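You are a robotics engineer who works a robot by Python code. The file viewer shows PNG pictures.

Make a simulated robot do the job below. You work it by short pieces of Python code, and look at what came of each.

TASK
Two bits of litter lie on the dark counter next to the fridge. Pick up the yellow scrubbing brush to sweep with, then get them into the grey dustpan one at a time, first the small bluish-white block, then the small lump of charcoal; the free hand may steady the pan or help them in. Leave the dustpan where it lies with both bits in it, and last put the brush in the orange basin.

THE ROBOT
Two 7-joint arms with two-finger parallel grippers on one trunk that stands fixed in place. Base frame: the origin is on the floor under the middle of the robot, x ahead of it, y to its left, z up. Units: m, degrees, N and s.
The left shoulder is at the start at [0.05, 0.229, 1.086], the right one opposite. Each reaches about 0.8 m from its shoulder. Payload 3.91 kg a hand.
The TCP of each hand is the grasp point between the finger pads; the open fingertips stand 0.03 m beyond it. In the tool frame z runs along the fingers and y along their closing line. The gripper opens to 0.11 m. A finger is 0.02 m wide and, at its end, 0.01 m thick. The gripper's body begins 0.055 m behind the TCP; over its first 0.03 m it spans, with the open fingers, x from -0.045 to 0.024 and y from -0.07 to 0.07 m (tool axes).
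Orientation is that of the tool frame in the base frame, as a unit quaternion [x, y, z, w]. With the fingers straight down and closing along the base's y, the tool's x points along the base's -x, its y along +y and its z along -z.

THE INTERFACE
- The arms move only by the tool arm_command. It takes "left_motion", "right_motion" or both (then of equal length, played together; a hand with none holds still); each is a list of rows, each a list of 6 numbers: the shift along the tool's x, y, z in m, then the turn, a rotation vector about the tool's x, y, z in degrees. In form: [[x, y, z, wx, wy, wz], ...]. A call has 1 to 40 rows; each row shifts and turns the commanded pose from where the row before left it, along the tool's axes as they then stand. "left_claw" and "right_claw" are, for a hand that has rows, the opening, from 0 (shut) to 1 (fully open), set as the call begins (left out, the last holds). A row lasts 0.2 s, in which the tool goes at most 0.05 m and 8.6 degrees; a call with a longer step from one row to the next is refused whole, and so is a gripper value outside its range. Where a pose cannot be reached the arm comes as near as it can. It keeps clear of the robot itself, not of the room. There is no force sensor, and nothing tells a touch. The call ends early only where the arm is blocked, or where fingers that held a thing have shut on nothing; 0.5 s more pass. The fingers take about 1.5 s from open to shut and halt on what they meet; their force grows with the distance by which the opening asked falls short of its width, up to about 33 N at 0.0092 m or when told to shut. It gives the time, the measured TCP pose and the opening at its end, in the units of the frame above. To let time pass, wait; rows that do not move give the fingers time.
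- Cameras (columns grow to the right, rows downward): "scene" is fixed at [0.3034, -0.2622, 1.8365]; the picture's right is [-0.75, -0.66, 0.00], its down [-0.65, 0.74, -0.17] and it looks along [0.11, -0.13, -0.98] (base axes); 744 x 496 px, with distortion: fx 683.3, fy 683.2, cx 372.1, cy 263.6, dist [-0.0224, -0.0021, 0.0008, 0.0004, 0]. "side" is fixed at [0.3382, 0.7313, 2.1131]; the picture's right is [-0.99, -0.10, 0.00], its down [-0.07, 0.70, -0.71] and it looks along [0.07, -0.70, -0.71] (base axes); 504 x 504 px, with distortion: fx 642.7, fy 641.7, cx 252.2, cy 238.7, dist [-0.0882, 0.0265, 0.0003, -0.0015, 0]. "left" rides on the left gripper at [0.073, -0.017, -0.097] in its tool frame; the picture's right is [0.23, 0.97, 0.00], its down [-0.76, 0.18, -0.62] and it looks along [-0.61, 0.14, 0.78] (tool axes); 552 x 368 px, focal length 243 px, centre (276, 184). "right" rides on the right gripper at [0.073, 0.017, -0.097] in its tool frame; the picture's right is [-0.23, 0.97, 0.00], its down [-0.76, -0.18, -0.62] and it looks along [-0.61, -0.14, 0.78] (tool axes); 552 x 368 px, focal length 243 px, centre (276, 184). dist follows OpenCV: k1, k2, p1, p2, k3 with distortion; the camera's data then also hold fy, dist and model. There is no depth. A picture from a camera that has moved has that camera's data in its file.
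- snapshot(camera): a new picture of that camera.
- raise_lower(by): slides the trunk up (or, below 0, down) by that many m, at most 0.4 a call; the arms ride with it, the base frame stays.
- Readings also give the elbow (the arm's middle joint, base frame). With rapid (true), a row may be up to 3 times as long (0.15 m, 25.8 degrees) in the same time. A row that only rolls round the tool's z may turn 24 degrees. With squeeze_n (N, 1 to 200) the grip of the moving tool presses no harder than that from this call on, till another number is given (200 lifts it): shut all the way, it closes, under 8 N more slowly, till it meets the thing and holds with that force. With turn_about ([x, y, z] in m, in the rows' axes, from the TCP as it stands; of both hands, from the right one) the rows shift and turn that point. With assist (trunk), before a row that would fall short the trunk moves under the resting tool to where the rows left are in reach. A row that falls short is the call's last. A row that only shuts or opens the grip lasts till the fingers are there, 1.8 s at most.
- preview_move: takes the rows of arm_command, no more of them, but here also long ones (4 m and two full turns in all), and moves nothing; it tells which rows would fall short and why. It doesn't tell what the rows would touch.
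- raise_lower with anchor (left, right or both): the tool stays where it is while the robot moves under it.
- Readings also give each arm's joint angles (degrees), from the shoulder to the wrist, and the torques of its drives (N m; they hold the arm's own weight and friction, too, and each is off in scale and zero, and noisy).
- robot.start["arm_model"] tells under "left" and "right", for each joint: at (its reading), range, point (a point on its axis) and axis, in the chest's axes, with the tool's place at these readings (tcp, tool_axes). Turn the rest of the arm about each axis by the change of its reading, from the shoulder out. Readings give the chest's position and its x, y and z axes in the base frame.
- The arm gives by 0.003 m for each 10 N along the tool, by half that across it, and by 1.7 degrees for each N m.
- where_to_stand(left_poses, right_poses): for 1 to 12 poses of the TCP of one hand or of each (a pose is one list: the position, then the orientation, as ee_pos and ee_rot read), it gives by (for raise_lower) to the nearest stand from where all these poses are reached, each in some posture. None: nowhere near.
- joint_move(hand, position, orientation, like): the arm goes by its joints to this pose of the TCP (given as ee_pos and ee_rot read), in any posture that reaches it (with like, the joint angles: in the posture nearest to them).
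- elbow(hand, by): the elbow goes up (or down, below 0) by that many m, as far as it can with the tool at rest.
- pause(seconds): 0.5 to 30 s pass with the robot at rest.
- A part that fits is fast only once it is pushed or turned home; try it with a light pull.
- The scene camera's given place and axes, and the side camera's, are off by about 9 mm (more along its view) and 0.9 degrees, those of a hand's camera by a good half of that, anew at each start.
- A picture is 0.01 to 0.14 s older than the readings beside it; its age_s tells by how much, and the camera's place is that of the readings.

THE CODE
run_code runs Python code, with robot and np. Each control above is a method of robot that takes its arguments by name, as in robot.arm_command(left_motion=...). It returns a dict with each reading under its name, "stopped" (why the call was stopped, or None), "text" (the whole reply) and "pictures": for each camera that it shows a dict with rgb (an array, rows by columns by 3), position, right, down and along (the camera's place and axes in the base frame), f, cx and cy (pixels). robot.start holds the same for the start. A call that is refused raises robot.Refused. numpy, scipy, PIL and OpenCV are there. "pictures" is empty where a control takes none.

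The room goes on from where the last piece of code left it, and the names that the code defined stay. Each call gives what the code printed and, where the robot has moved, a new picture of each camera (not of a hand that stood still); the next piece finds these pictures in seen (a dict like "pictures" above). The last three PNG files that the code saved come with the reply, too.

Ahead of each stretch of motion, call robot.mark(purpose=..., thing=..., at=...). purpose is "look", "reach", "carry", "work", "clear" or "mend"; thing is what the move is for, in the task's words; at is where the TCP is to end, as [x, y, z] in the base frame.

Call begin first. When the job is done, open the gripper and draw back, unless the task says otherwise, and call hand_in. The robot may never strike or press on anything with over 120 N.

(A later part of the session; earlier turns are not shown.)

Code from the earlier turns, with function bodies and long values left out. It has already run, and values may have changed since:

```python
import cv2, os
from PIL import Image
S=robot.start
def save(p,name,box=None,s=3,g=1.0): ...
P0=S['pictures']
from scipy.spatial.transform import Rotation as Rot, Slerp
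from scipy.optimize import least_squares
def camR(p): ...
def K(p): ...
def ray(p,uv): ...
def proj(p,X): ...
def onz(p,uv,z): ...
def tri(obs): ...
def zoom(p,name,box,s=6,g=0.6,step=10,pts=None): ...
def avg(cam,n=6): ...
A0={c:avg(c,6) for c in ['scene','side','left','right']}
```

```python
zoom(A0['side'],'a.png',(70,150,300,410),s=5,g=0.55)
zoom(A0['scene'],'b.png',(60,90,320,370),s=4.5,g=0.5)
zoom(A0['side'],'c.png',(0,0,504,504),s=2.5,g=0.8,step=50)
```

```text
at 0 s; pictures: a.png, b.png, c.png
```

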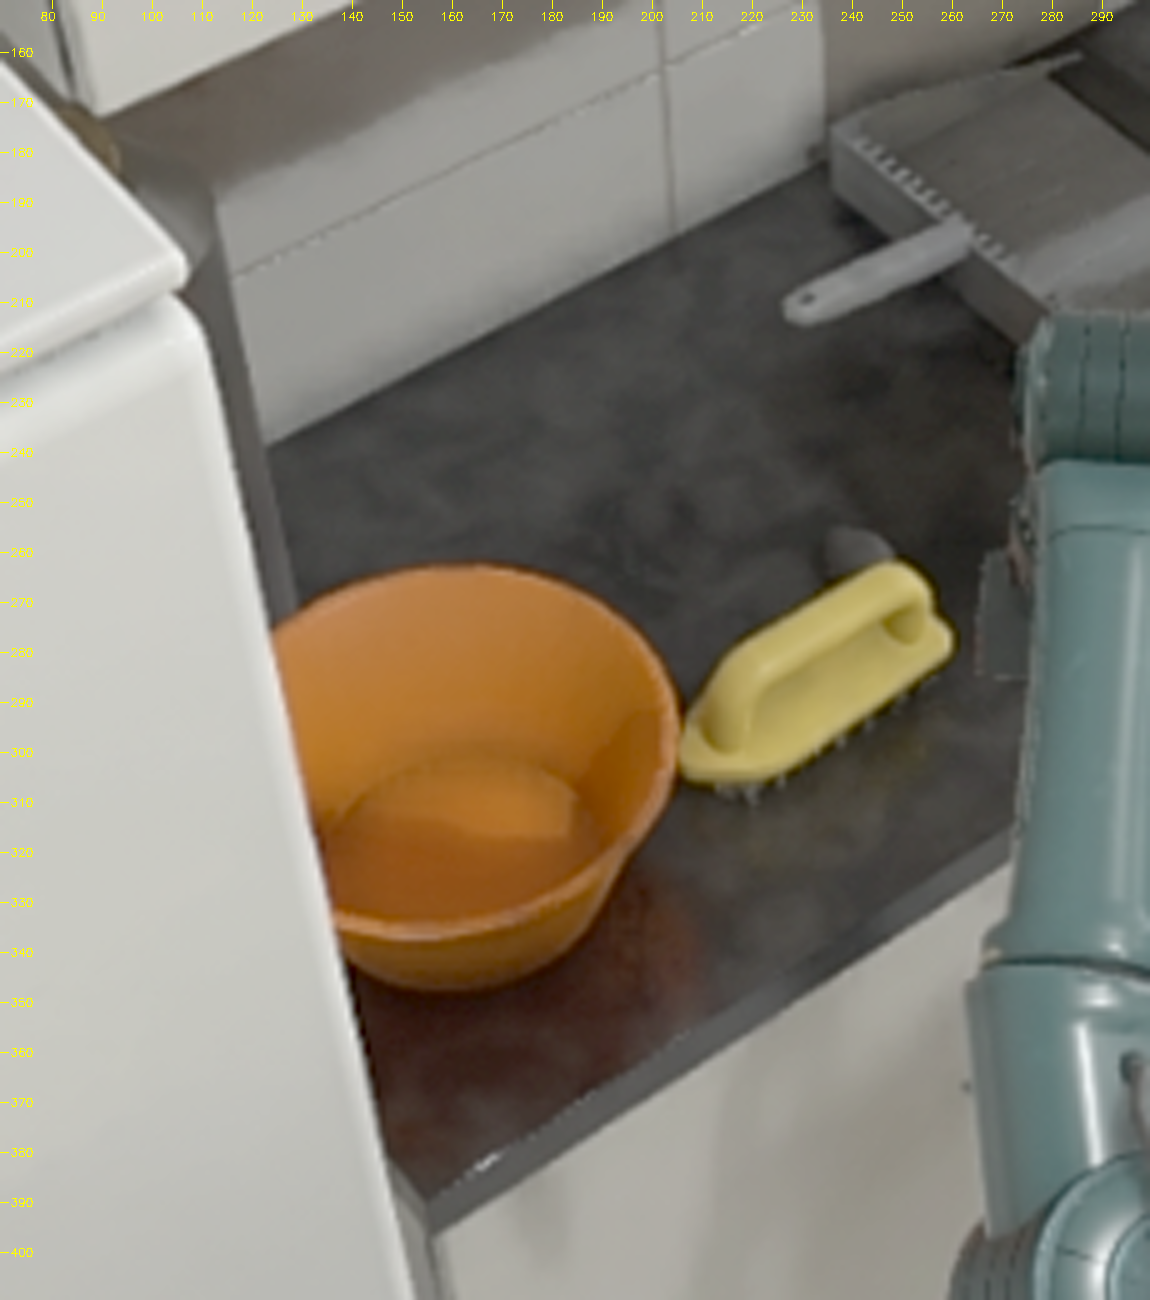

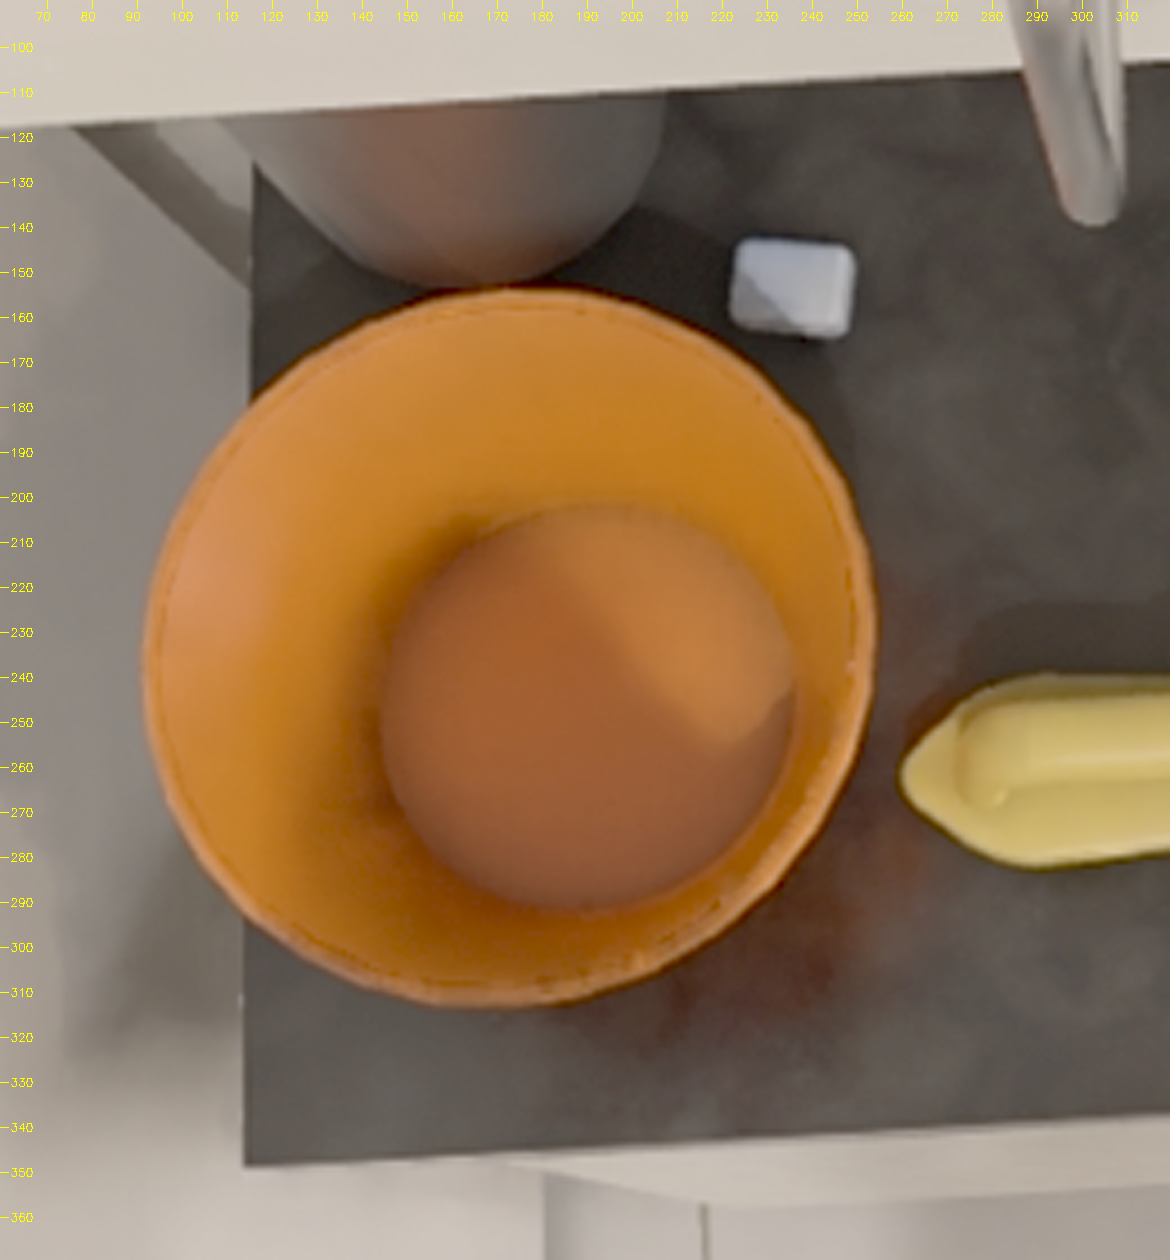

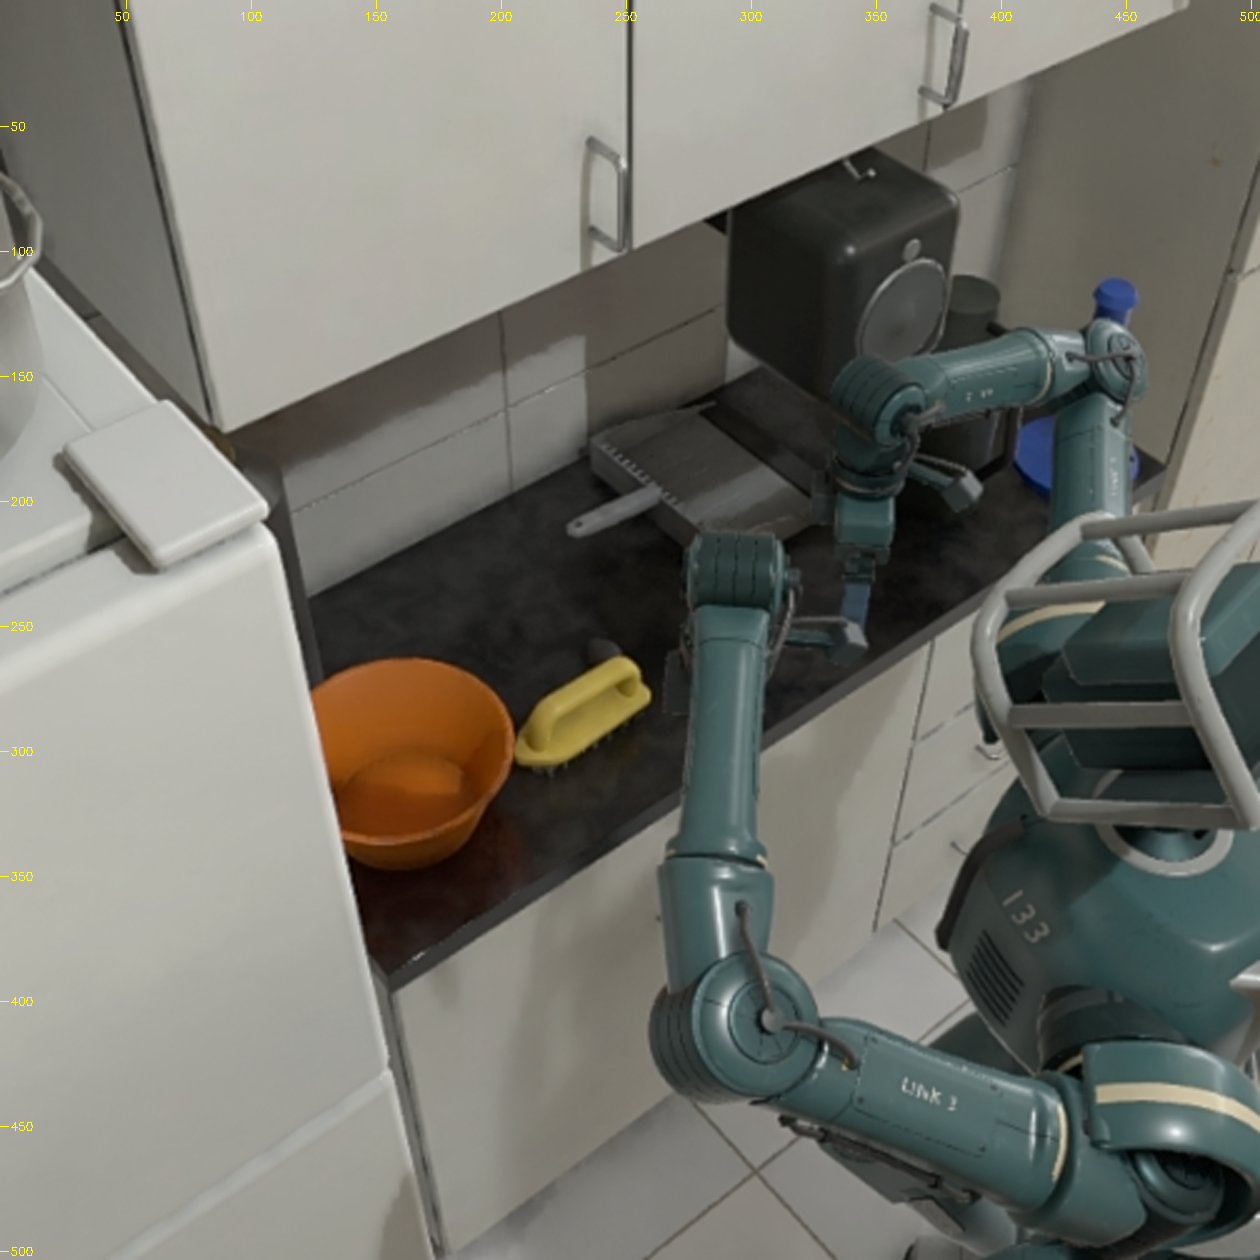

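```python
C={
'corner':dict(scene=(113.6,348.7),side=(155,390),left=(255,183)),
'hole':dict(scene=(413.7,112),side=(231,209.3),right=(183,243)),
'coal':dict(scene=(371,216),right=(248.7,198.5),left=(32,77),side=(241.5,261)),
'pan_nb':dict(scene=(488,196),right=(155.5,163)),
'pan_nt':dict(scene=(493.5,185.5),right=(144,178),side=(279,209)),
'pan_fartip':dict(side=(286,161),right=(25,201)),
'pan_lipin':dict(side=(279.5,164.5),right=(43.5,207.5)),
'cab_split':dict(scene=(360.5,100),side=(251.5,99.5)),
'hook':dict(scene=(724,96),side=(348,68.5)),
'brush_tip':dict(scene=(260,261.5),side=(205.5,303)),
'hL':dict(scene=(345.5,349),right=(320,103),left=(169,28)),
'hR':dict(scene=(390.5,347),right=(290,84.5)),
'knob':dict(scene=(709.5,181),side=(364.5,99)),
}
for k,v in C.items():
    print(k,*tri([(A0[c],uv) for c,uv in v.items()]))
for uv in [(217.7,411),(385,401)]: print(onz(A0['scene'],uv,0))
for uv in [(377.5,74.5),(299,11)]: print(onz(A0['right'],uv,0))
print(onz(A0['left'],(289,74),0))
zoom(A0['left'],'a.png',(0,0,552,368),s=2.5,g=0.9,step=20)
zoom(A0['right'],'b.png',(0,0,552,368),s=2.5,g=0.9,step=20)
```

```text
corner [ 0.6367 -0.042   0.8024] [array([-3.3, -3.1]), array([4.6, 3.5]), array([-2.3,  2.2])]
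hole [ 0.5301 -0.6047  0.8714] [array([-3.5, -4.6]), array([3.1, 3.4]), array([-2.3,  2.7])]
coal [ 0.4809 -0.4497  0.8216] [array([-4.7, -3.9]), array([-1.1,  1.1]), array([-6.3,  0.7]), array([3.8, 4.6])]
pan_nb [ 0.3605 -0.5919  0.8147] [array([-2.3,  0.4]), array([-2.1, -0.5])]
pan_nt [ 0.3752 -0.6002  0.8723] [array([ -5.5, -10.2]), array([-4. , 11.6]), array([9.3, 8.4])]
pan_fartip [ 0.405  -0.962   0.7826] [array([-0.8,  1.8]), array([-3.9,  1.1])]
pan_lipin [ 0.4243 -0.9216  0.7955] [array([-0.8,  2.4]), array([-4.8,  1.7])]
cab_split [ 0.451  -0.4083  1.3752] [array([-7.6, -9.4]), array([3.8, 1.6])]
hook [ 0.2511 -0.5946  1.3582] [array([-5.7, -3.7]), array([ 2.2, -0.1])]
brush_tip [ 0.5545 -0.2862  0.8456] [array([-4.5, -4.8]), array([3.7, 1.1])]
hL [ 0.3799 -0.2712  0.6633] [array([-3.5,  0.3]), array([-0.9, -0.2]), array([-1.4, -2.3])]
hR [ 0.3199 -0.3262  0.6907] [array([-0.4,  0.6]), array([-0.6,  0.3])]
knob [ 0.2077 -0.5691  1.2959] [array([-4.4, -2.7]), array([ 1.8, -0.2])]
[0.5606 0.0611 0.    ]
[ 0.2477 -0.2505  0.    ]
[0.5729 0.066  0.    ]
[ 0.2563 -0.2442  0.    ]
[0.5682 0.0616 0.    ]
at 0 s; pictures: a.png, b.png
```

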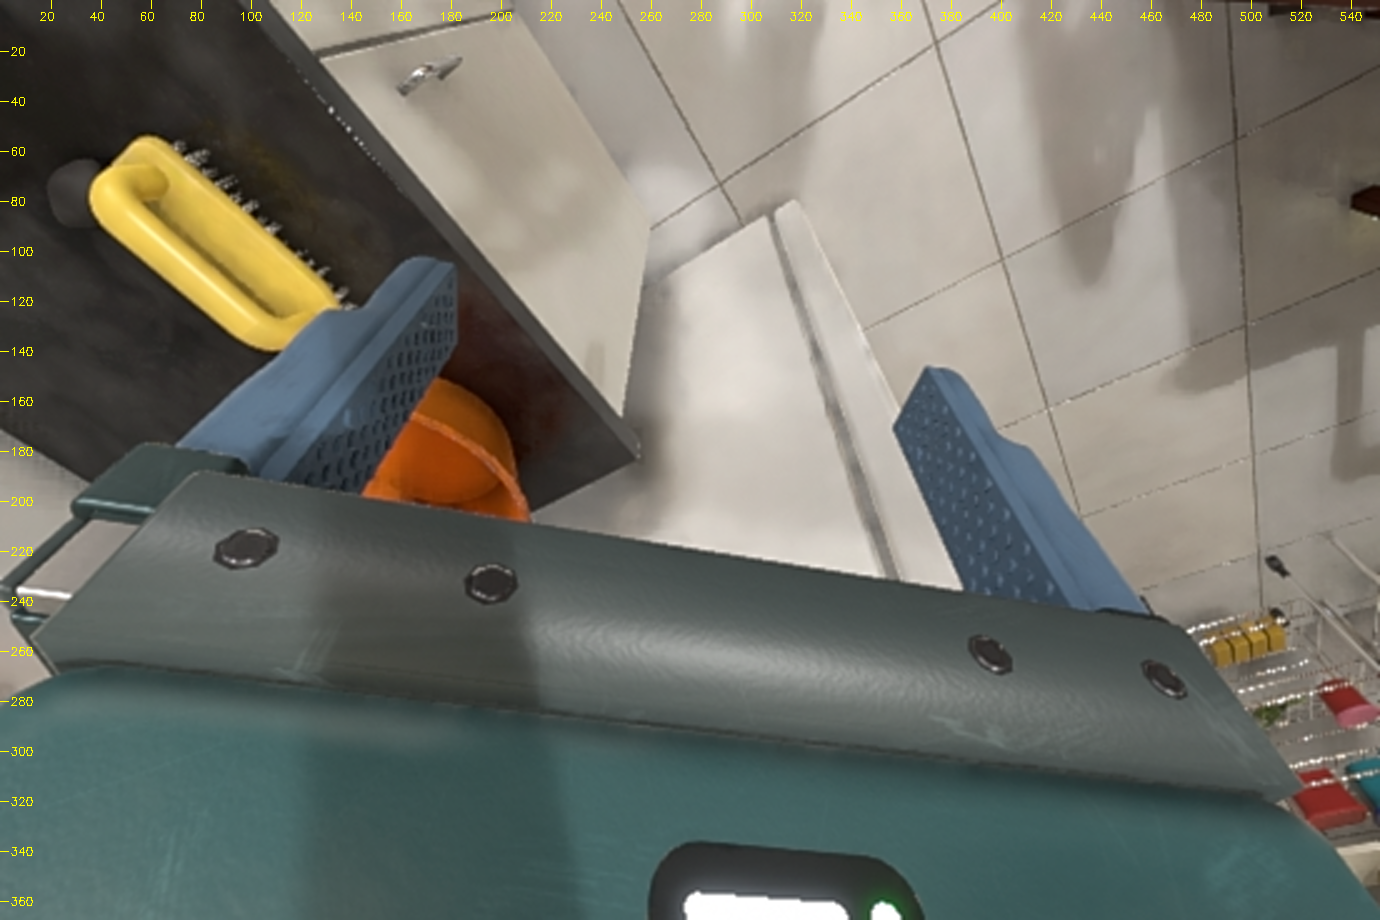

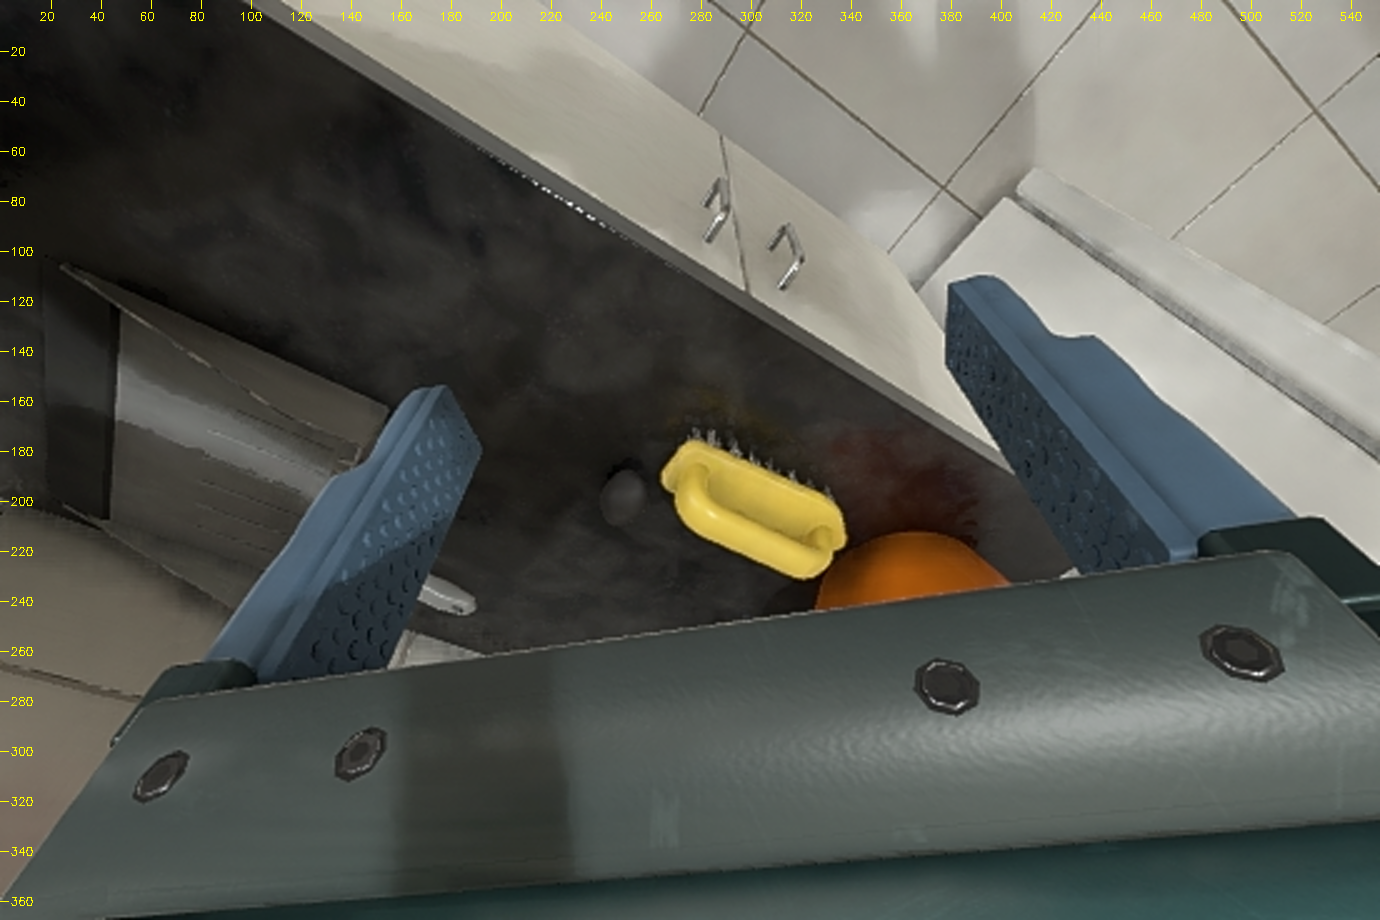

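```python
cams=['scene','side','left','right']
def corr(p,d):
    R=camR(p); q=dict(p); q['position']=np.array(p['position'])+R@d[:3]
    R2=R@Rot.from_rotvec(d[3:]).as_matrix(); q['right'],q['down'],q['along']=R2.T; return q
# observations: (cam name, picture, uv)
PT={k:[(c,A0[c],uv) for c,uv in v.items()] for k,v in C.items() if k not in('pan_nt','hL','hR')}
PT['pan_nt']=[('scene',A0['scene'],(493.5,185.5)),('right',A0['right'],(144,178))]
PT['f1']=[('scene',A0['scene'],(217.7,411)),('right',A0['right'],(377.5,74.5)),('left',A0['left'],(288.5,73.5))]
PT['f2']=[('scene',A0['scene'],(385,401)),('right',A0['right'],(299,11))]
ZC={'f1':0,'f2':0}
# lines in room frame: name -> (axis, obs)
LN={
'front':[('scene',A0['scene'],(200,344.3)),('scene',A0['scene'],(320,337)),('scene',A0['scene'],(743,311.5)),('right',A0['right'],(222,78)),('right',A0['right'],(405,189)),('left',A0['left'],(132,43.5)),('left',A0['left'],(139,51)),('side',A0['side'],(167,382)),('side',A0['side'],(466,186.5))],
'back':[('side',A0['side'],(124,239)),('side',A0['side'],(205,196.5)),('side',A0['side'],(304,146)),('right',A0['right'],(0,198.5)),('right',A0['right'],(166,252.5)),('right',A0['right'],(193,261.5)),('left',A0['left'],(0,171.5)),('left',A0['left'],(36,192))],
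'left':[('scene',A0['scene'],(115.3,170)),('scene',A0['scene'],(113.8,300)),('left',A0['left'],(212,204.5))],
'cab':[('scene',A0['scene'],(60,118)),('scene',A0['scene'],(390,99.3)),('scene',A0['scene'],(743,81)),('side',A0['side'],(90,172.5)),('side',A0['side'],(210,118.5)),('side',A0['side'],(365,50))],
}
KN=[] # known 3D points
def T_of(r,h): return np.array(r[h+'_ee_pos']),Rot.from_quat(r[h+'_ee_rot']).as_matrix()
for h,obs in dict(left=[((.01,-.055,.03),(182,105)),((-.01,-.055,.03),(182.5,137)),((.01,.055,.03),(370,146.5)),((-.01,.055,.03),(357,171))],
                  right=[((.01,-.055,.03),(178,153.5)),((-.01,-.055,.03),(192.5,179)),((.01,.055,.03),(379,113)),((-.01,.055,.03),(378,145))]).items():
    t,R=T_of(S,h)
    for X,uv in obs: print(h,proj(A0[h],t+R@X)[0],uv)
def BA(verbose=True):
    names=list(PT)
    X0=[tri([(p,uv) for c,p,uv in PT[k]])[0] for k in names]
    x0=np.r_[np.zeros(24),[0.80,np.radians(-135),0.45,0.13,1.37],np.ravel(X0)]
    def res(x,lab=False):
        D={c:x[6*i:6*i+6] for i,c in enumerate(cams)}
        zc,th,dep,v1,z1=x[24:29]; X=dict(zip(names,x[29:].reshape(-1,3)))
        U=np.array([np.cos(th),np.sin(th),0]);V=np.array([-np.sin(th),np.cos(th),0]);O=np.r_[X['corner'][:2],zc]
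        r=[];L=[]
        for c in cams:
            s=1 if c in('scene','side') else .55
            r+=list(D[c][:3]/(np.array([.005,.005,.008])*s))+list(D[c][3:]/np.radians(.55*s));L+=[c]*6
        for k in names:
            for c,p,uv in PT[k]: r+=list((proj(corr(p,D[c]),X[k])[0]-uv)/.8);L+=[k+c]*2
        for c,p,Xk,uv,sg in KN: r+=list((proj(corr(p,D[c]),Xk)[0]-uv)/sg);L+=['kn'+c]*2
        for k,z in ZC.items(): r.append((X[k][2]-z)/.002);L.append('z'+k)
        for k in ONC: r.append((X[k][2]-zc)/.001);L.append('zc'+k)
        for k,(o,d) in dict(front=(O,U),back=(O+dep*V,U),left=(O,V),cab=(O+v1*V+[0,0,z1-zc],U)).items():
            for c,p,uv in LN[k]:
                q=corr(p,D[c]);oo,v=ray(q,uv);n=np.cross(o-oo,d);n/=np.linalg.norm(n);r.append(n@v*q['f']/.7);L.append(k+c)
        return (np.array(r),L,D,X,O,U,V) if lab else np.array(r)
    s=least_squares(res,x0,loss='soft_l1',x_scale=0.01)
    r,L,D,X,O,U,V=res(s.x,True)
    cov=np.linalg.inv(s.jac.T@s.jac)
    if verbose:
        print('params',s.x[24:29],np.degrees(s.x[25]),'sd',np.sqrt(np.diag(cov))[24:29])
        for c in cams: print(c,D[c][:3],np.degrees(D[c][3:]))
        print([(l,round(a,1)) for l,a in zip(L,r) if abs(a)>1.5])
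        for k in names: print(k,X[k],'room',np.array([(X[k]-O)@U,(X[k]-O)@V,X[k][2]-O[2]]))
    return D,X,O,U,V
ONC=['corner','pan_nb']
D,XP,O,U,V=BA()
```

```text
left [181.9877 114.9405] (182, 105)
left [182.3067 146.2857] (182.5, 137)
left [367.757 154.179] (370, 146.5)
left [353.9307 179.5382] (357, 171)
right [182.6401 149.5827] (178, 153.5)
right [196.6494 175.3553] (192.5, 179)
right [368.7732 109.617 ] (379, 113)
right [368.6411 141.5704] (378, 145)
params [ 0.7989 -2.3564  0.4732  0.1321  1.3605] -135.01163391197213 sd [0.0053 0.0043 0.0042 0.0036 0.0053]
scene [-0.005  -0.0017 -0.003 ] [ 0.1375 -0.1141 -0.1495]
side [0.0009 0.0013 0.0052] [-0.4961  0.2123 -0.1893]
left [ 0.0004  0.0017 -0.0053] [-0.2355 -0.0099  0.1752]
right [-0.001  -0.0022  0.0022] [ 0.0157 -0.06   -0.0918]
[]
corner [ 0.6385 -0.0378  0.7987] room [ 0.      0.     -0.0002]
hole [ 0.533  -0.6059  0.8592] room [0.4763 0.3272 0.0603]
coal [ 0.4819 -0.4498  0.8137] room [0.402  0.1807 0.0148]
pan_nb [ 0.3679 -0.5993  0.799 ] room [0.5884 0.2058 0.0001]
pan_fartip [ 0.3923 -0.9201  0.8004] room [0.7979 0.4499 0.0014]
pan_lipin [ 0.4121 -0.8855  0.8087] room [0.7594 0.4395 0.0098]
cab_split [ 0.4539 -0.4098  1.3607] room [0.3935 0.1326 0.5618]
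hook [ 0.249  -0.6167  1.3279] room [0.6847 0.1341 0.529 ]
brush_tip [ 0.5567 -0.2835  0.8289] room [0.2315 0.116  0.0299]
knob [ 0.2045 -0.5863  1.267 ] room [0.6947 0.0811 0.4681]
pan_nt [ 0.3693 -0.6029  0.8439] room [0.5899 0.2093 0.0449]
f1 [0.57   0.0629 0.    ] room [-0.0228 -0.1196 -0.7989]
f2 [ 0.2561 -0.2488 -0.    ] room [ 0.4196 -0.1211 -0.799 ]
at 0 s; pictures: none, as the robot has not moved
```

```python
Z=np.array([0,0,1.])
def W(u,v,h=0): return O+u*U+v*V+h*Z
def RM(X): X=np.array(X)-O; return np.array([X@U,X@V,X@Z]).T
def cp(c,p): return corr(p,D[c])
def onh(p,uv,h=0): return RM(onz(p,uv,O[2]+h))
def ortho(p,name,h=0,box=(-0.05,1.35,-0.1,0.52),s=1100,g=0.5,grid=0.05,ret=False):
    us=np.arange(box[0],box[1],1/s);vs=np.arange(box[3],box[2],-1/s)
    uu,vv=np.meshgrid(us,vs);X=O+uu[...,None]*U+vv[...,None]*V+h*Z
    Y=(X-p['position'])@camR(p);x=Y[...,0]/Y[...,2];y=Y[...,1]/Y[...,2]
    k1,k2,p1,p2,_=p.get('dist',np.zeros(5));r2=x*x+y*y;f=1+k1*r2+k2*r2*r2
    xd=x*f+2*p1*x*y+p2*(r2+2*x*x);yd=y*f+p1*(r2+2*y*y)+2*p2*x*y
    mx=(xd*p['f']+p['cx']).astype(np.float32);my=(yd*p.get('fy',p['f'])+p['cy']).astype(np.float32);mx[Y[...,2]<=0]=-1e4
    im=cv2.remap((255*(p['rgb']/255.)**g).astype(np.uint8),mx,my,cv2.INTER_CUBIC)
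    for u in np.arange(np.ceil(box[0]/grid)*grid,box[1],grid):
        cv2.putText(im,'%.2f'%u,(int((u-box[0])*s)-12,12),0,0.36,(255,255,0),1)
        for v in np.arange(np.ceil(box[2]/grid)*grid,box[3],grid):
            cv2.drawMarker(im,(int(round((u-box[0])*s)),int(round((box[3]-v)*s))),(0,255,255),cv2.MARKER_CROSS,5,1)
            cv2.putText(im,'%.2f'%v,(0,int((box[3]-v)*s)+4),0,0.36,(255,255,0),1)
    if ret: return im
    Image.fromarray(im).save(name)
B0={c:cp(c,A0[c]) for c in cams}
ortho(B0['scene'],'a.png');ortho(B0['side'],'b.png');ortho(B0['right'],'c.png')
print('robot origin',RM([0,0,0]),'Lsh',RM([.05,.229,1.086]),'Rsh',RM([.05,-.229,1.086]))
print('Ltcp',RM(S['left_ee_pos']),'Rtcp',RM(S['right_ee_pos']),'Relb',RM(S['right_elbow']))
```

```text
robot origin [ 0.4248 -0.4781 -0.7989] Lsh [ 0.2276 -0.6047  0.2871] Rsh [ 0.5514 -0.2808  0.2871]
Ltcp [ 0.2153 -0.1944  0.3515] Rtcp [ 0.4904 -0.0679  0.2877] Relb [ 0.7752 -0.0841  0.3823]
at 0 s; pictures: a.png, b.png, c.png
```

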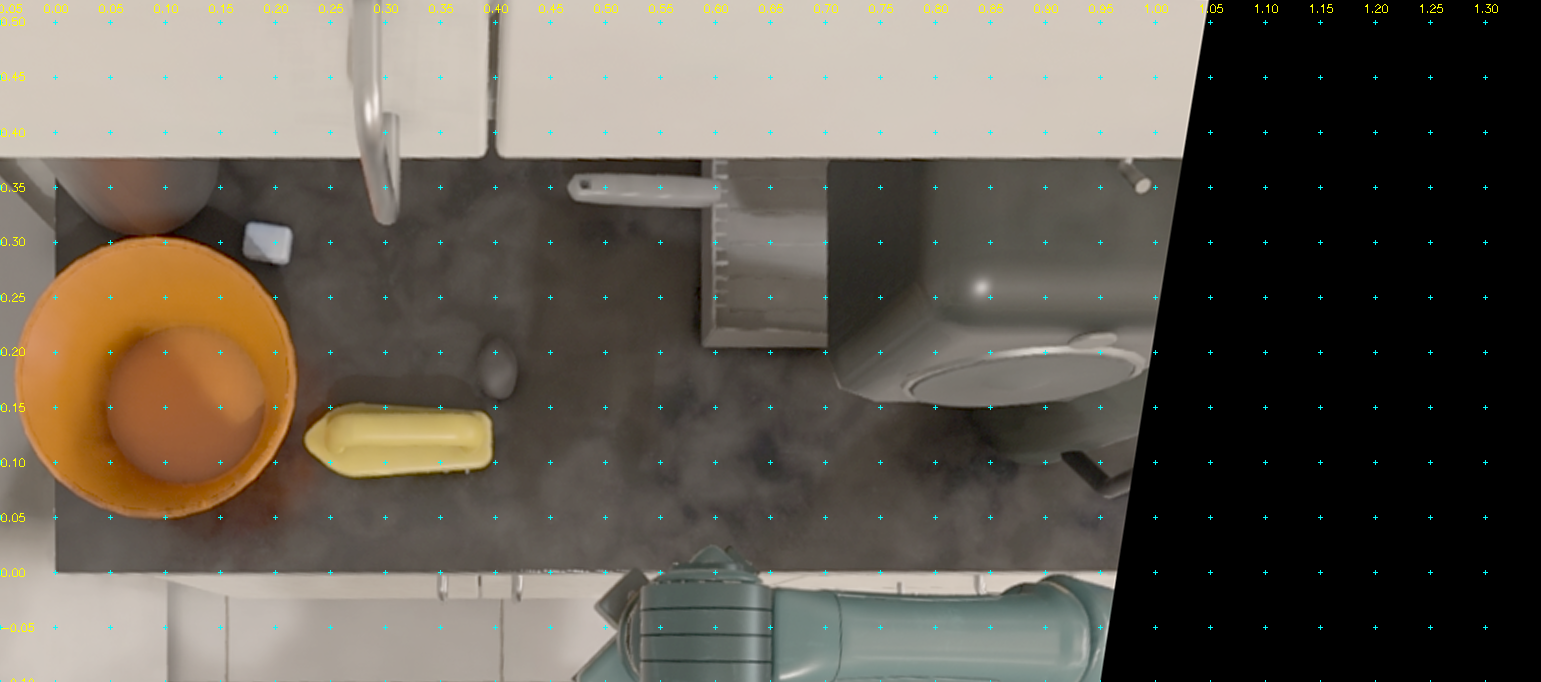

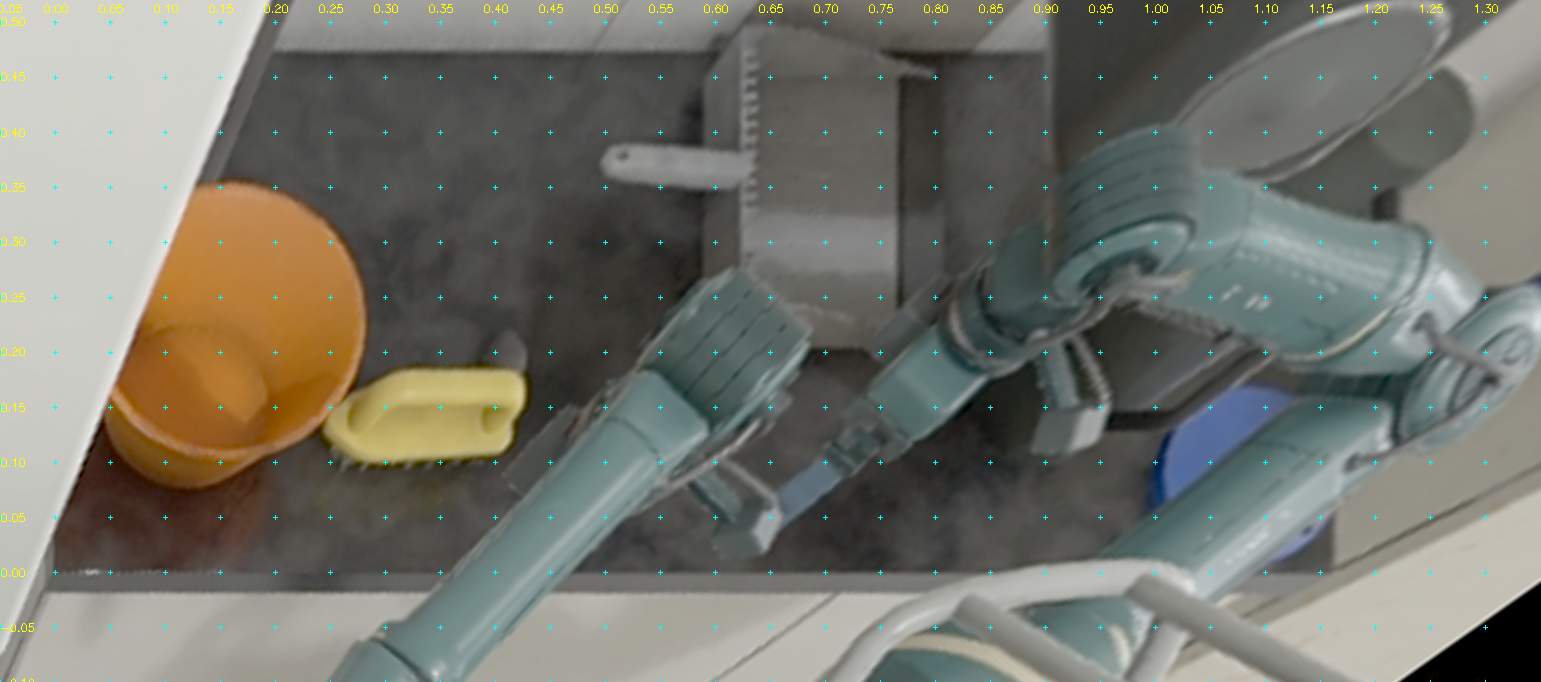

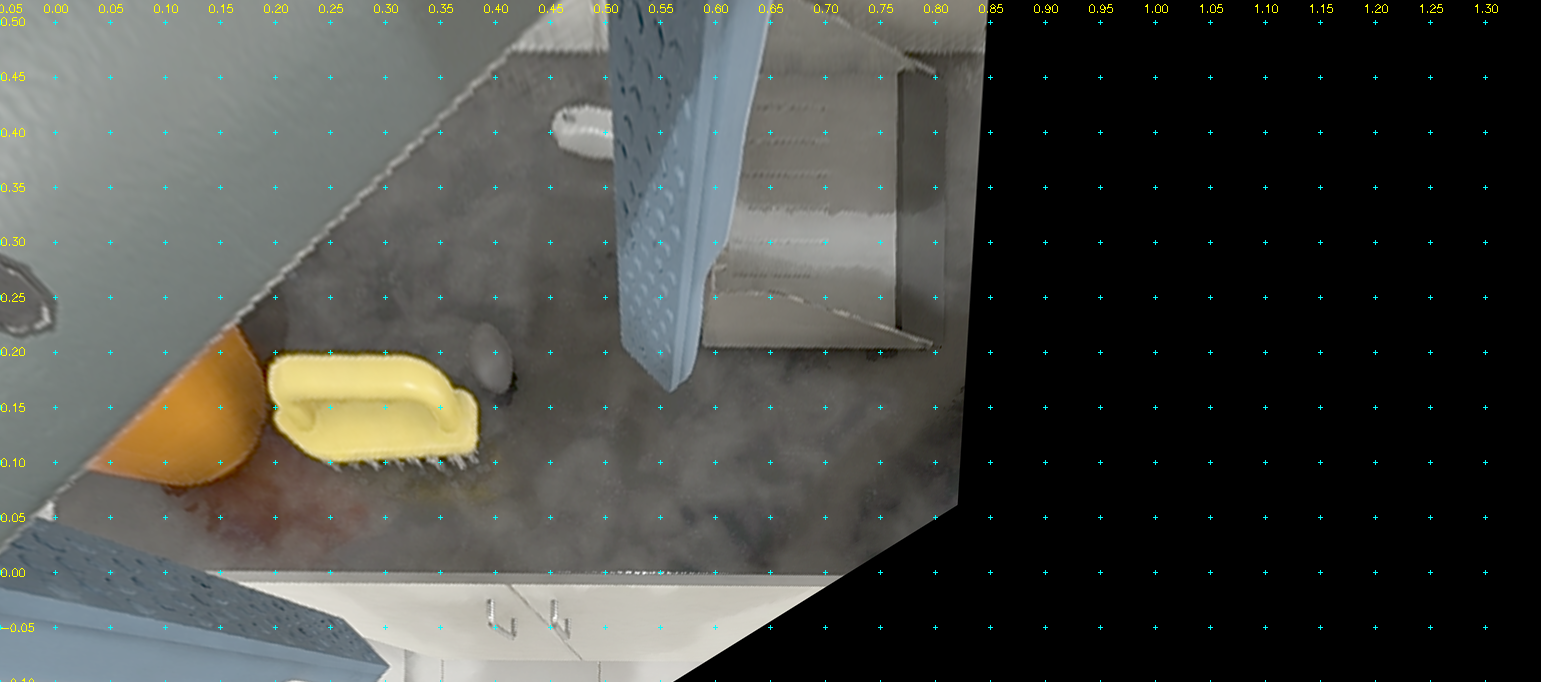

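```python
A1={c:avg(c,16) for c in ['scene','side','right']}
def zoom2(p,name,box,s=6,lo=0,hi=90,g=0.7,step=10,pts=None):
    q=dict(p);q['rgb']=(np.clip((p['rgb'].astype(float)-lo)/(hi-lo),0,1)*255).astype(np.uint8);zoom(q,name,box,s,g,step,pts)
zoom2(A1['scene'],'a.png',(530,70,744,300),s=5.5,hi=80)
zoom2(A1['side'],'b.png',(270,40,450,240),s=6.5,hi=90)
zoom2(A1['right'],'c.png',(0,0,200,230),s=5.5,hi=60)
```

```text
at 0 s; pictures: a.png, b.png, c.png
```

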